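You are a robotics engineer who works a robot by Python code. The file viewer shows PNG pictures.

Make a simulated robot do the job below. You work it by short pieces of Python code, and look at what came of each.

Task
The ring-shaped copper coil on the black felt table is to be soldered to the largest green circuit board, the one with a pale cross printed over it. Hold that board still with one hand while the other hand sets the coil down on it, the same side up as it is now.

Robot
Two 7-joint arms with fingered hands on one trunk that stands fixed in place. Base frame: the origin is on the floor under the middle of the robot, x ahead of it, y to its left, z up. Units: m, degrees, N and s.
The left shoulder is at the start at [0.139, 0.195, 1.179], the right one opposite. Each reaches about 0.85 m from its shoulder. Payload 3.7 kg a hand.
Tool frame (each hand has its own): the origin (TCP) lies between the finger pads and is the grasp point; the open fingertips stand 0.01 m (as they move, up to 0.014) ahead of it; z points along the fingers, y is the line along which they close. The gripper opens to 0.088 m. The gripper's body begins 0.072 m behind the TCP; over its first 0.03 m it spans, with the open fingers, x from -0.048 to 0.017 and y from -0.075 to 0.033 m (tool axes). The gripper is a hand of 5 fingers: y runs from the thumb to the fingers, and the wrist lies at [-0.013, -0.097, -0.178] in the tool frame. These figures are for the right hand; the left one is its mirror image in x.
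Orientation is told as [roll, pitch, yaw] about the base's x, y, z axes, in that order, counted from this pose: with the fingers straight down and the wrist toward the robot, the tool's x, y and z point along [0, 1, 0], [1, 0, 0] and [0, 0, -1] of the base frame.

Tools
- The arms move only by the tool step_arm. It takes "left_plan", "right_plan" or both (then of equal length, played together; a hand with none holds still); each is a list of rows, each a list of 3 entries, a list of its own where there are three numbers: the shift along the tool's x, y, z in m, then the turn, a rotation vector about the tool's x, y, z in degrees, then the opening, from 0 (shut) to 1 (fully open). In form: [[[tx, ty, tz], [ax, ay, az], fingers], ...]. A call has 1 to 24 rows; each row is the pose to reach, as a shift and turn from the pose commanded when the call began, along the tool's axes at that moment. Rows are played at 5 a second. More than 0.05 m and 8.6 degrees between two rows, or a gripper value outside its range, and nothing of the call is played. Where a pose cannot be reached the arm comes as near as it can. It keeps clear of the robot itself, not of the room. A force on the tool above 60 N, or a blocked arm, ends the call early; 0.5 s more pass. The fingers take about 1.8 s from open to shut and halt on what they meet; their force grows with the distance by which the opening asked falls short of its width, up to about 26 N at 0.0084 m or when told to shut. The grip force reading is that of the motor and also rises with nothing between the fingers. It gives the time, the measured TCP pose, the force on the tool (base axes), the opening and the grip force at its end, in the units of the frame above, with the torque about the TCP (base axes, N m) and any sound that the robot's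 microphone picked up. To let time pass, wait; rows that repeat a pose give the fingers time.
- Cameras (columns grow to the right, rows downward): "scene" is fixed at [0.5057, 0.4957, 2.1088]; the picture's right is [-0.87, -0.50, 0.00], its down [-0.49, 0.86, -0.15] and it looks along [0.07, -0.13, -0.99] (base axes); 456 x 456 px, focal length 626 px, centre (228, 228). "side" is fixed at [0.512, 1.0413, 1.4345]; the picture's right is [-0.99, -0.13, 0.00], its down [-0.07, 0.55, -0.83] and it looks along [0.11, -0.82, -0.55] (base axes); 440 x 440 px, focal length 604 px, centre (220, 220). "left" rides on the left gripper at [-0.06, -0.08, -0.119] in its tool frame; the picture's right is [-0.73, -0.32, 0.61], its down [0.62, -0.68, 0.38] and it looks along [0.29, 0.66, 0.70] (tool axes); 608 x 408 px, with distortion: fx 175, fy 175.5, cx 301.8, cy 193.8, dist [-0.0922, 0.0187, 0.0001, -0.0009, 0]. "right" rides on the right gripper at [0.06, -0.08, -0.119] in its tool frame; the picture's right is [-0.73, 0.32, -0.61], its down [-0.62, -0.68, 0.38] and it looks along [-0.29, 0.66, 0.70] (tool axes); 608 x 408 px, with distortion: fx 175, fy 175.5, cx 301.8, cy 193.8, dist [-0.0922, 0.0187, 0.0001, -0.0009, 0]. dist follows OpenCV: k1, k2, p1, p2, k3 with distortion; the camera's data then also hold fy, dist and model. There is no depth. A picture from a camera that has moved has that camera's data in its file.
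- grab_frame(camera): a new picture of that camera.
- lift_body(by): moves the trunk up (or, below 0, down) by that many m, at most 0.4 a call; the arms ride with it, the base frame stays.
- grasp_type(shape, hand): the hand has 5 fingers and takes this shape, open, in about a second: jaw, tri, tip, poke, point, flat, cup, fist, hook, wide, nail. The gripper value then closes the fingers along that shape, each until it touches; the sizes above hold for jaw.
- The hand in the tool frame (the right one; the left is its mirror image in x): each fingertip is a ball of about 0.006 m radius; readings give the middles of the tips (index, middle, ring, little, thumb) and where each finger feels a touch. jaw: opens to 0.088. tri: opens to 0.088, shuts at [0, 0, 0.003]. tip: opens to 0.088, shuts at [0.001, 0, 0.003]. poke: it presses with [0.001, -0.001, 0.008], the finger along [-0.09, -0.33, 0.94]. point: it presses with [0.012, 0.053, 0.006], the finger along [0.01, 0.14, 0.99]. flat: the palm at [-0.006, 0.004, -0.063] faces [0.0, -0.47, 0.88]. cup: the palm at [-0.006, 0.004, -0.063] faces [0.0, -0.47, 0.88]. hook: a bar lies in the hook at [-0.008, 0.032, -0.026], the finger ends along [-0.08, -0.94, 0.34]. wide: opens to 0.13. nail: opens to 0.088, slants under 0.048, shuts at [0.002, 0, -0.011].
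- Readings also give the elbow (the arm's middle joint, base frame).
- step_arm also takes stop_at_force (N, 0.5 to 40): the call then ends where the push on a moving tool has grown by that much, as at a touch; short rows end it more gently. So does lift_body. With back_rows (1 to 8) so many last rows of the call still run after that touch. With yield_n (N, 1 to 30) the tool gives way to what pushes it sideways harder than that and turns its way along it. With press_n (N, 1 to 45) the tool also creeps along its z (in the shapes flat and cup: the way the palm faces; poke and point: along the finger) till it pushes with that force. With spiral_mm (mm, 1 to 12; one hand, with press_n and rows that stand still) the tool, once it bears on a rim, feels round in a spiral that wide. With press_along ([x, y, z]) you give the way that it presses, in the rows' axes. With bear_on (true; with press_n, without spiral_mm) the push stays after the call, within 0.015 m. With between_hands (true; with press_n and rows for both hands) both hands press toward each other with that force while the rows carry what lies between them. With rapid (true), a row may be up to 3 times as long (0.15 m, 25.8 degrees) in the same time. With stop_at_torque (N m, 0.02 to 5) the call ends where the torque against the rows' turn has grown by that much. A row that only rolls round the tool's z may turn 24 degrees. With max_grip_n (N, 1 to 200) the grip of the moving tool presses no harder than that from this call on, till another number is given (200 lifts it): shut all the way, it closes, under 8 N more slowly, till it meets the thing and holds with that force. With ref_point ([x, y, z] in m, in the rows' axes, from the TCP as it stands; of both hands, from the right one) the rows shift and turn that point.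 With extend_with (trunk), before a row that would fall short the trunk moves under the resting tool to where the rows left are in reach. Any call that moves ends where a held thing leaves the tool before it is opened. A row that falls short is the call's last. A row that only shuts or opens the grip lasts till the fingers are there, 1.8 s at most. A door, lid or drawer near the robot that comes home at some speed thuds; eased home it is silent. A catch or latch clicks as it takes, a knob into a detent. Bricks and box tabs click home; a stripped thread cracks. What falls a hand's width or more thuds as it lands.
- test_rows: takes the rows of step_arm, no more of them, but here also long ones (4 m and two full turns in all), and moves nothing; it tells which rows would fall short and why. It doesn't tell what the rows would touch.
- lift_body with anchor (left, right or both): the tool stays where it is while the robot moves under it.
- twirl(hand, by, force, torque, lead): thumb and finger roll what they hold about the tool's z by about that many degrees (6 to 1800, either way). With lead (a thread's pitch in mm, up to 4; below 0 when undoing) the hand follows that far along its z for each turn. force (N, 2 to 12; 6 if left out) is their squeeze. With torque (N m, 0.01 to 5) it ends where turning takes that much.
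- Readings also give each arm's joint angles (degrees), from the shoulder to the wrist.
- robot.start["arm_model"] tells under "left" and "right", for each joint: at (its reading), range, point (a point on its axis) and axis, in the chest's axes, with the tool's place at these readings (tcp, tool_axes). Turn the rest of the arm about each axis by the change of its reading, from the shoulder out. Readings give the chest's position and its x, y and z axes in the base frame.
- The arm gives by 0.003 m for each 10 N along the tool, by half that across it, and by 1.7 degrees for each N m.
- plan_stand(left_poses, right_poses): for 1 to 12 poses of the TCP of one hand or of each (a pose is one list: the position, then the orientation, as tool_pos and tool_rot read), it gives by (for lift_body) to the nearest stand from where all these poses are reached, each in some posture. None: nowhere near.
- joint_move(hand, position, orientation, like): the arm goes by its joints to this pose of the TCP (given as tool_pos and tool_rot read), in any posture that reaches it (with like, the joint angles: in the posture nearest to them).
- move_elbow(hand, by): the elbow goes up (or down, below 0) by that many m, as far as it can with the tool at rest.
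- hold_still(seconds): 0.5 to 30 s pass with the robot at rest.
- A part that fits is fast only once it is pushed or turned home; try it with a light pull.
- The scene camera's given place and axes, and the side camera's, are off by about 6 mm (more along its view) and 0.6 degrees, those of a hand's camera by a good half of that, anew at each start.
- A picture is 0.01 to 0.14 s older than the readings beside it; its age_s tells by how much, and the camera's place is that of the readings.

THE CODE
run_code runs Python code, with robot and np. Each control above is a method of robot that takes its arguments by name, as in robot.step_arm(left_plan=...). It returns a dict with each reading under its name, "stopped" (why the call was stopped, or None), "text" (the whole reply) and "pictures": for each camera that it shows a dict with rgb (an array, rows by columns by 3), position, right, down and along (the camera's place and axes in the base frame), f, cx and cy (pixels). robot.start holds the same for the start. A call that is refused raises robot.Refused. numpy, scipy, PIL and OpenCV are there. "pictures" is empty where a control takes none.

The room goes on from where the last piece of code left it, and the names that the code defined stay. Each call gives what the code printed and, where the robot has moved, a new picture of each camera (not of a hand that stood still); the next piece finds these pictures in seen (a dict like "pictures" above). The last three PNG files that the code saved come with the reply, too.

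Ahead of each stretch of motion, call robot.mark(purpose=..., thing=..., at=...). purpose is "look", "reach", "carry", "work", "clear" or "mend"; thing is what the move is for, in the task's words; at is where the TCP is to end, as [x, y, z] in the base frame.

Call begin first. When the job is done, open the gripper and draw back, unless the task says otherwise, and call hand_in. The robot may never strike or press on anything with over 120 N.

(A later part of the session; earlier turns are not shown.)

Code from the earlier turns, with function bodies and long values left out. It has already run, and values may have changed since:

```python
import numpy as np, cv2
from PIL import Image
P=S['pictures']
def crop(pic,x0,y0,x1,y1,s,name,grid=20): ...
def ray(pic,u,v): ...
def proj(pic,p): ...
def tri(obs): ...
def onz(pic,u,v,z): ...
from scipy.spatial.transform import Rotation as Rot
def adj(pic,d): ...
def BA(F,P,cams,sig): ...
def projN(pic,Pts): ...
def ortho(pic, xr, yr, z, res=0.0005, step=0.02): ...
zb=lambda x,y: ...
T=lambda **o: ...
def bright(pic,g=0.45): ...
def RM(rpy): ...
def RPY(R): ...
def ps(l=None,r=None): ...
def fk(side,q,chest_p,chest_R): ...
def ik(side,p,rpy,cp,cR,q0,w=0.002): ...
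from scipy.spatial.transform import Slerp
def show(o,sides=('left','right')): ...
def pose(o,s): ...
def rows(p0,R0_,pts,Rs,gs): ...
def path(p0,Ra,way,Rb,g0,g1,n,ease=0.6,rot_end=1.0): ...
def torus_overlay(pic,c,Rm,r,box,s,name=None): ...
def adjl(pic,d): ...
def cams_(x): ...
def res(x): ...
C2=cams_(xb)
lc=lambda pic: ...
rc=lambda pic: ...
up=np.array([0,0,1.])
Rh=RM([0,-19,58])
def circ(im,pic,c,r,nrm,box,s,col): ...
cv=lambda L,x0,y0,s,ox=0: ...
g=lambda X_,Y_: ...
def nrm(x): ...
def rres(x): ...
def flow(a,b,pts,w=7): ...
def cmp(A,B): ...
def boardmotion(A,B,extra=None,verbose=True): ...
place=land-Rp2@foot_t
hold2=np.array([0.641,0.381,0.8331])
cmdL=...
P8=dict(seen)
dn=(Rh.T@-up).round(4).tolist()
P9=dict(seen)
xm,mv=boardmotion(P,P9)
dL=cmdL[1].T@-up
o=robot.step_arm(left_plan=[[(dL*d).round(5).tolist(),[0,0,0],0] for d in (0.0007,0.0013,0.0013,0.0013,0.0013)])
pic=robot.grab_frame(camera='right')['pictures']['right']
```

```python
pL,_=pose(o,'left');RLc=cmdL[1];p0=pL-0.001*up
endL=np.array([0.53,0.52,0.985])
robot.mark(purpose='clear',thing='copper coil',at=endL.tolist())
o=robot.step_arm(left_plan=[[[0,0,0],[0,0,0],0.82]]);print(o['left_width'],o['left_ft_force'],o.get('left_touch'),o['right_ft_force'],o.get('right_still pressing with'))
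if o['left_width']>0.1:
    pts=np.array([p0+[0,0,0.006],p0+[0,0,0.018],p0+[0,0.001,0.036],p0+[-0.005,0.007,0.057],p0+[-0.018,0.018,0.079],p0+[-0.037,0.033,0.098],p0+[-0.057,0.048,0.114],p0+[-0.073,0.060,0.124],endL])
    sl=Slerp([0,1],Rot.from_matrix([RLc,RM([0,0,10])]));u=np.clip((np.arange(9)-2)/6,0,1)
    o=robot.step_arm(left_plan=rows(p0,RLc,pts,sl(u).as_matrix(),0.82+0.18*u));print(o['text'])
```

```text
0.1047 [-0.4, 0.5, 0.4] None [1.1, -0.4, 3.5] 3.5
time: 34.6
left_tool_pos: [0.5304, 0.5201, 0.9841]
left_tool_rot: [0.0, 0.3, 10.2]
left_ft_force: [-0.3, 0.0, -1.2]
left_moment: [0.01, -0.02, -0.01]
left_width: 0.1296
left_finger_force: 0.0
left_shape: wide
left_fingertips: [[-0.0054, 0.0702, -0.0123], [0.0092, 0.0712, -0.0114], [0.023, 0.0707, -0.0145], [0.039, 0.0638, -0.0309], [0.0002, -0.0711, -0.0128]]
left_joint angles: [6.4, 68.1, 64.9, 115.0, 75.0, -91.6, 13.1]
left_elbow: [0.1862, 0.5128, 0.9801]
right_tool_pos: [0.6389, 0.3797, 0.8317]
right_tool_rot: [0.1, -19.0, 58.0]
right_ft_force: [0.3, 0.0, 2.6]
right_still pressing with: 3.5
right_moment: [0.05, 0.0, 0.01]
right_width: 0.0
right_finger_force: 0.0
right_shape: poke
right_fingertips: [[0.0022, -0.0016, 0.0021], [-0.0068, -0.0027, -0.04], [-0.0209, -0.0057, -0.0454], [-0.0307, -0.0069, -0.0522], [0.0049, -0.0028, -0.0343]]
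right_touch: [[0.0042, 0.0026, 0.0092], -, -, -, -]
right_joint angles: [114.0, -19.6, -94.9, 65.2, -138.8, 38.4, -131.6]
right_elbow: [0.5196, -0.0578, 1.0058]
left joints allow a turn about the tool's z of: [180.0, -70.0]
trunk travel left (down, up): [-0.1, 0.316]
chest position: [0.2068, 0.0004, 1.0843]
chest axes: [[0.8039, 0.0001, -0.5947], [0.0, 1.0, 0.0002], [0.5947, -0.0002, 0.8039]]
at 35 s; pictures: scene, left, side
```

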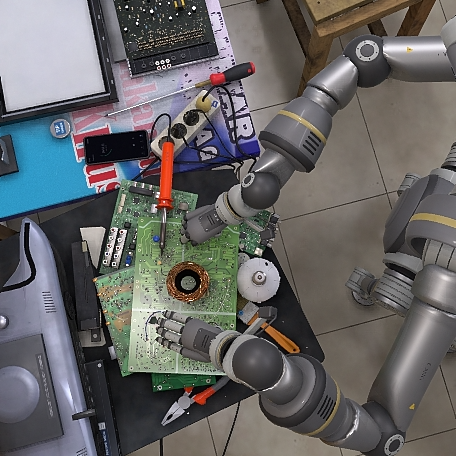

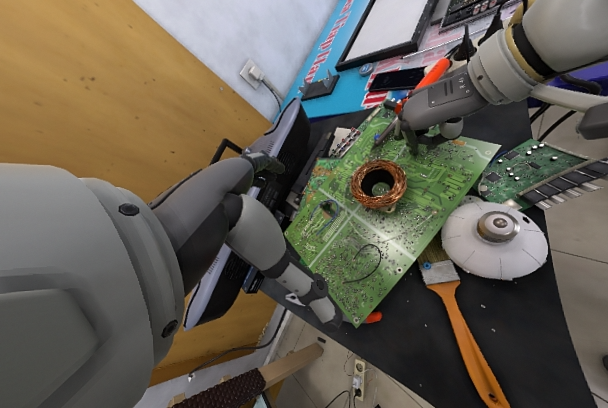

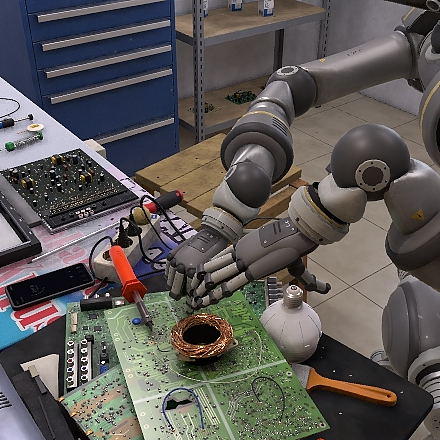

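```python
P10=dict(seen)
pR,_=pose(o,'right');p0=pR-0.001*up
endR=np.array([0.57,0.20,0.97])
pts=np.array([p0+[0,0,0.002],p0+[0,0,0.008],p0+[-0.001,-0.003,0.023],p0+[-0.006,-0.015,0.045],p0+[-0.015,-0.038,0.069],p0+[-0.027,-0.069,0.091],p0+[-0.041,-0.104,0.110],p0+[-0.054,-0.138,0.124],p0+[-0.064,-0.165,0.134],endR])
sl=Slerp([0,1],Rot.from_matrix([Rh,RM([0,-15,38])]));u=np.clip((np.arange(10)-2)/7,0,1)
plan=rows(p0,Rh,pts,sl(u).as_matrix(),u)
t=robot.test_rows(right_plan=plan)['text'];print(t)
if t.startswith('every row'):
    robot.mark(purpose='clear',thing='largest green circuit board',at=endR.tolist())
    o=robot.step_arm(right_plan=plan);show(o,('right',))
```

```text
every row is in reach
right fingertips at the last pose, as now bent (base frame): [[0.57, 0.203, 0.968], [0.565, 0.188, 1.007], [0.57, 0.174, 1.013], [0.574, 0.165, 1.019], [0.559, 0.198, 1.003]]
t 37.1 stopped None
  right_tool_pos [0.5722, 0.2004, 0.9692]
  right_tool_rot [0.3, -14.9, 38.1]
  right_ft_force [0.5, -0.5, 0.7]
  right_moment [-0.03, 0.02, 0.0]
  right_width 0.0
  right_finger_force 0.1
  right_shape poke
  right_fingertips [[0.0018, -0.0007, 0.0018], [-0.0068, -0.0027, -0.04], [-0.0209, -0.0057, -0.0454], [-0.0307, -0.0069, -0.0522], [0.0049, -0.0028, -0.0343]]
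  right_joint angles [130.8, 4.5, -85.3, 116.2, -134.3, 78.9, -102.0]
  right_elbow [0.5581, -0.1925, 1.0987]
  right joints allow a turn about the tool's z of [110.0, -50.0]
  chest position [0.2072, 0.0005, 1.0842]
  chest axes [[0.8036, 0.0, -0.5952], [0.0, 1.0, 0.0], [0.5952, -0.0001, 0.8036]]
at 37 s; pictures: scene, right, side
```

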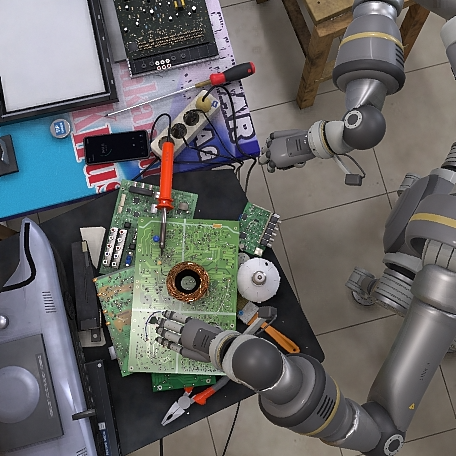

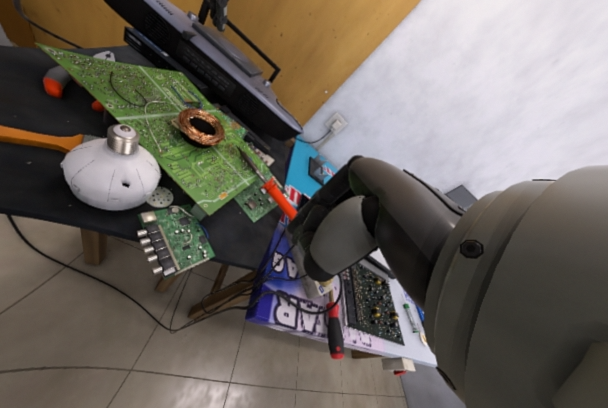

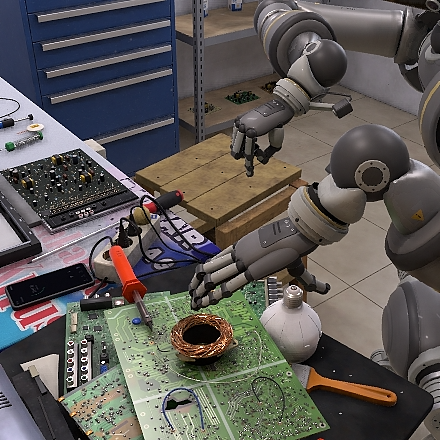

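```python
P11=dict(seen)
boardmotion(P,P11);cmp(P,P11)
print('coil moved since release',flow(P10['side']['rgb'],P11['side']['rgb'],[(203,340)],15),flow(P10['scene']['rgb'],P11['scene']['rgb'],[(187,282)],15))
print('coil',tri([(C2['scene'],187.3,281.5),(C2['side'],202.5,334),(rc(P11['right']),202,125.5)]))
z=lambda a,b:cv2.resize(a[b[1]:b[3],b[0]:b[2]],None,fx=3,fy=3,interpolation=cv2.INTER_CUBIC)
Image.fromarray(np.hstack([z(P['scene']['rgb'],(80,80,300,430)),z(P11['scene']['rgb'],(80,80,300,430))])).save('a.png')
crop(P11['side'],90,250,330,440,5,'b.png',0)
```

```text
n 22 shift mm [-0.0454  0.0866  0.0021] rot deg [-0.0339  0.0238  0.0243] med res 0.16
side {'nl': [0.0, -0.0], 'blk': [-0.0, 0.0], 'fr': [-0.0, 0.1], 'blueloop': [0.0, 0.1], 'cross': [-56.2, 15.7], 'far': [0.1, 0.1], 'iron': [-0.0, -0.2], 'tip': [0.0, -0.5], 'ironend': [-0.2, 0.5], 'bulb': [0.2, -0.1], 'farb': [-0.0, -0.0], 'rca': [-0.1, 0.3], 'brush': [-0.1, -0.0]}
scene {'nl': [-11.1, 21.2], 'fl': [0.0, 0.1], 'fr': [-0.0, 0.1], 'cross': [-30.2, -1.5], 'iron': [-0.1, -0.3], 'tip': [0.2, -0.1], 'ironend': [-0.1, -0.0], 'farb': [-0.0, -0.0], 'dark': [-0.0, 0.0], 'small': [0.0, -0.0], 'plier': [0.0, -0.0]}
coil moved since release [[0.0338 0.0273]] [[-0.0079  0.0114]]
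coil (array([0.6088, 0.4569, 0.8575]), [0.001, 0.0003, 0.0009])
at 37 s; pictures: a.png, b.png
```

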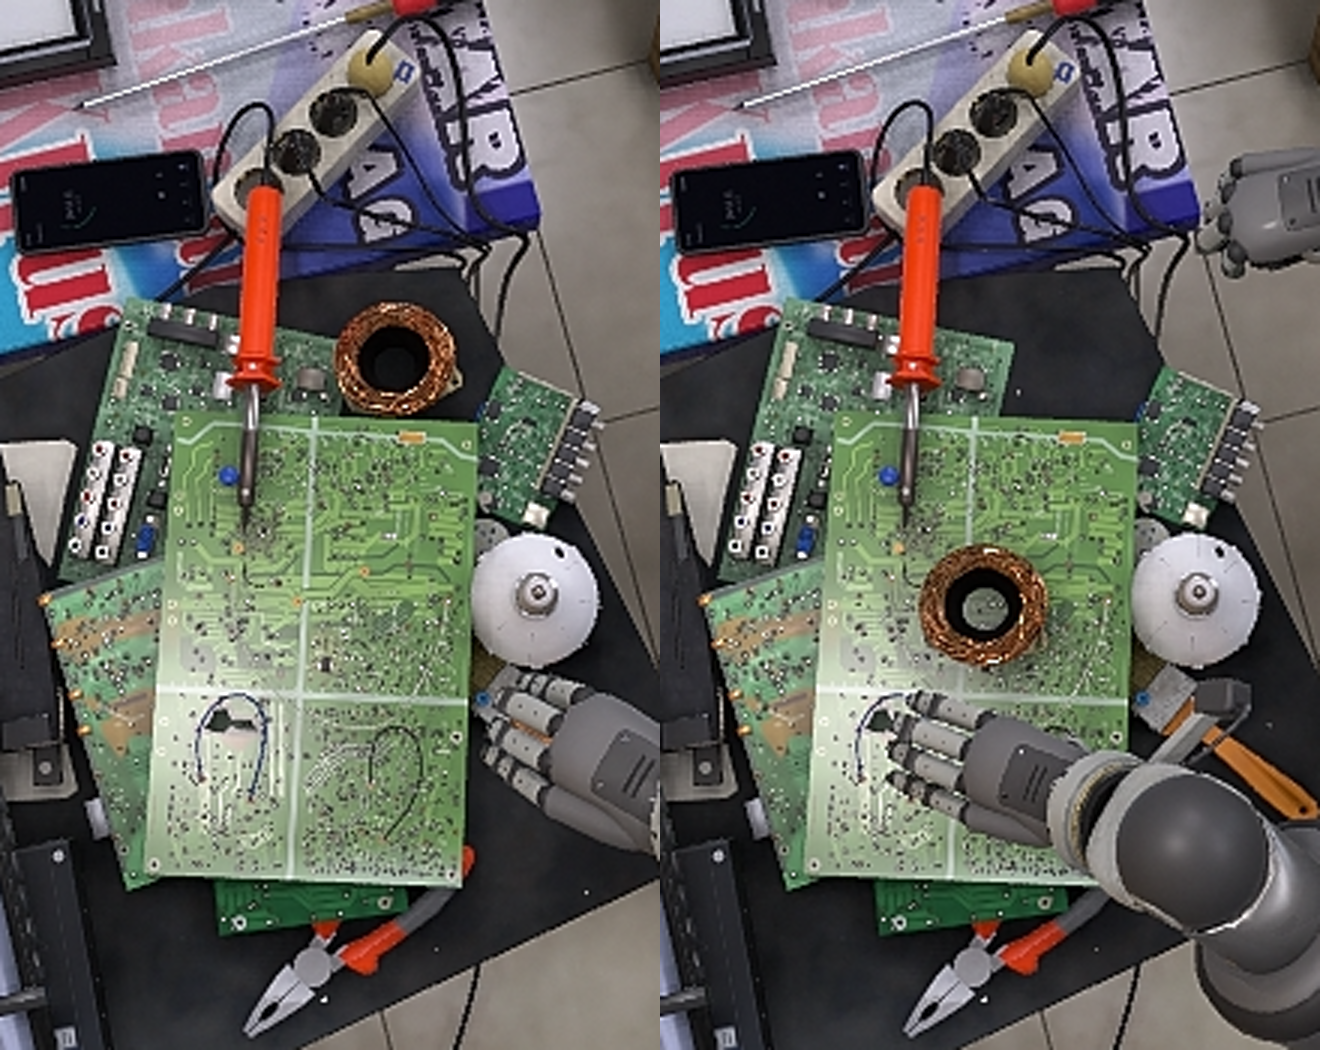

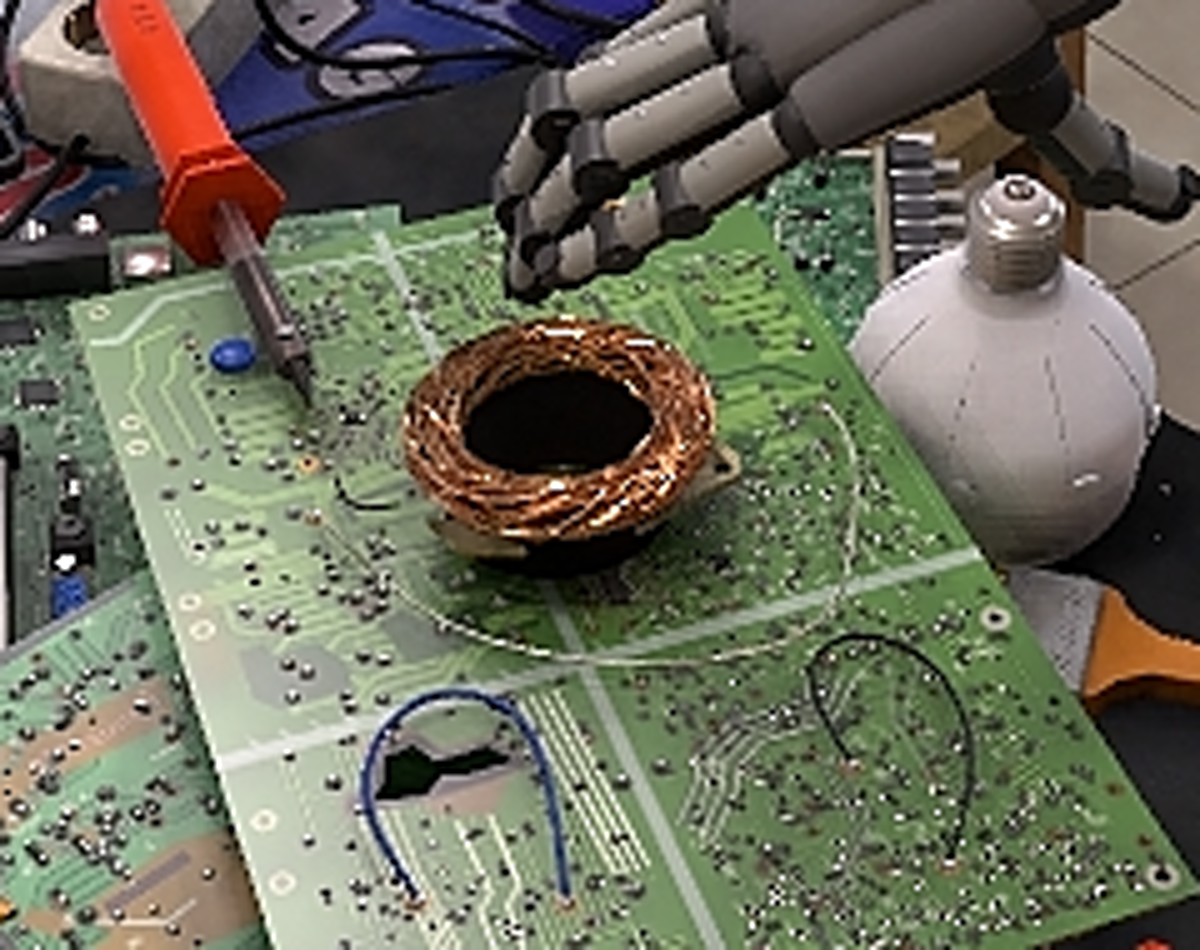

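Request:
hand_in()

```text
Handed in.
```

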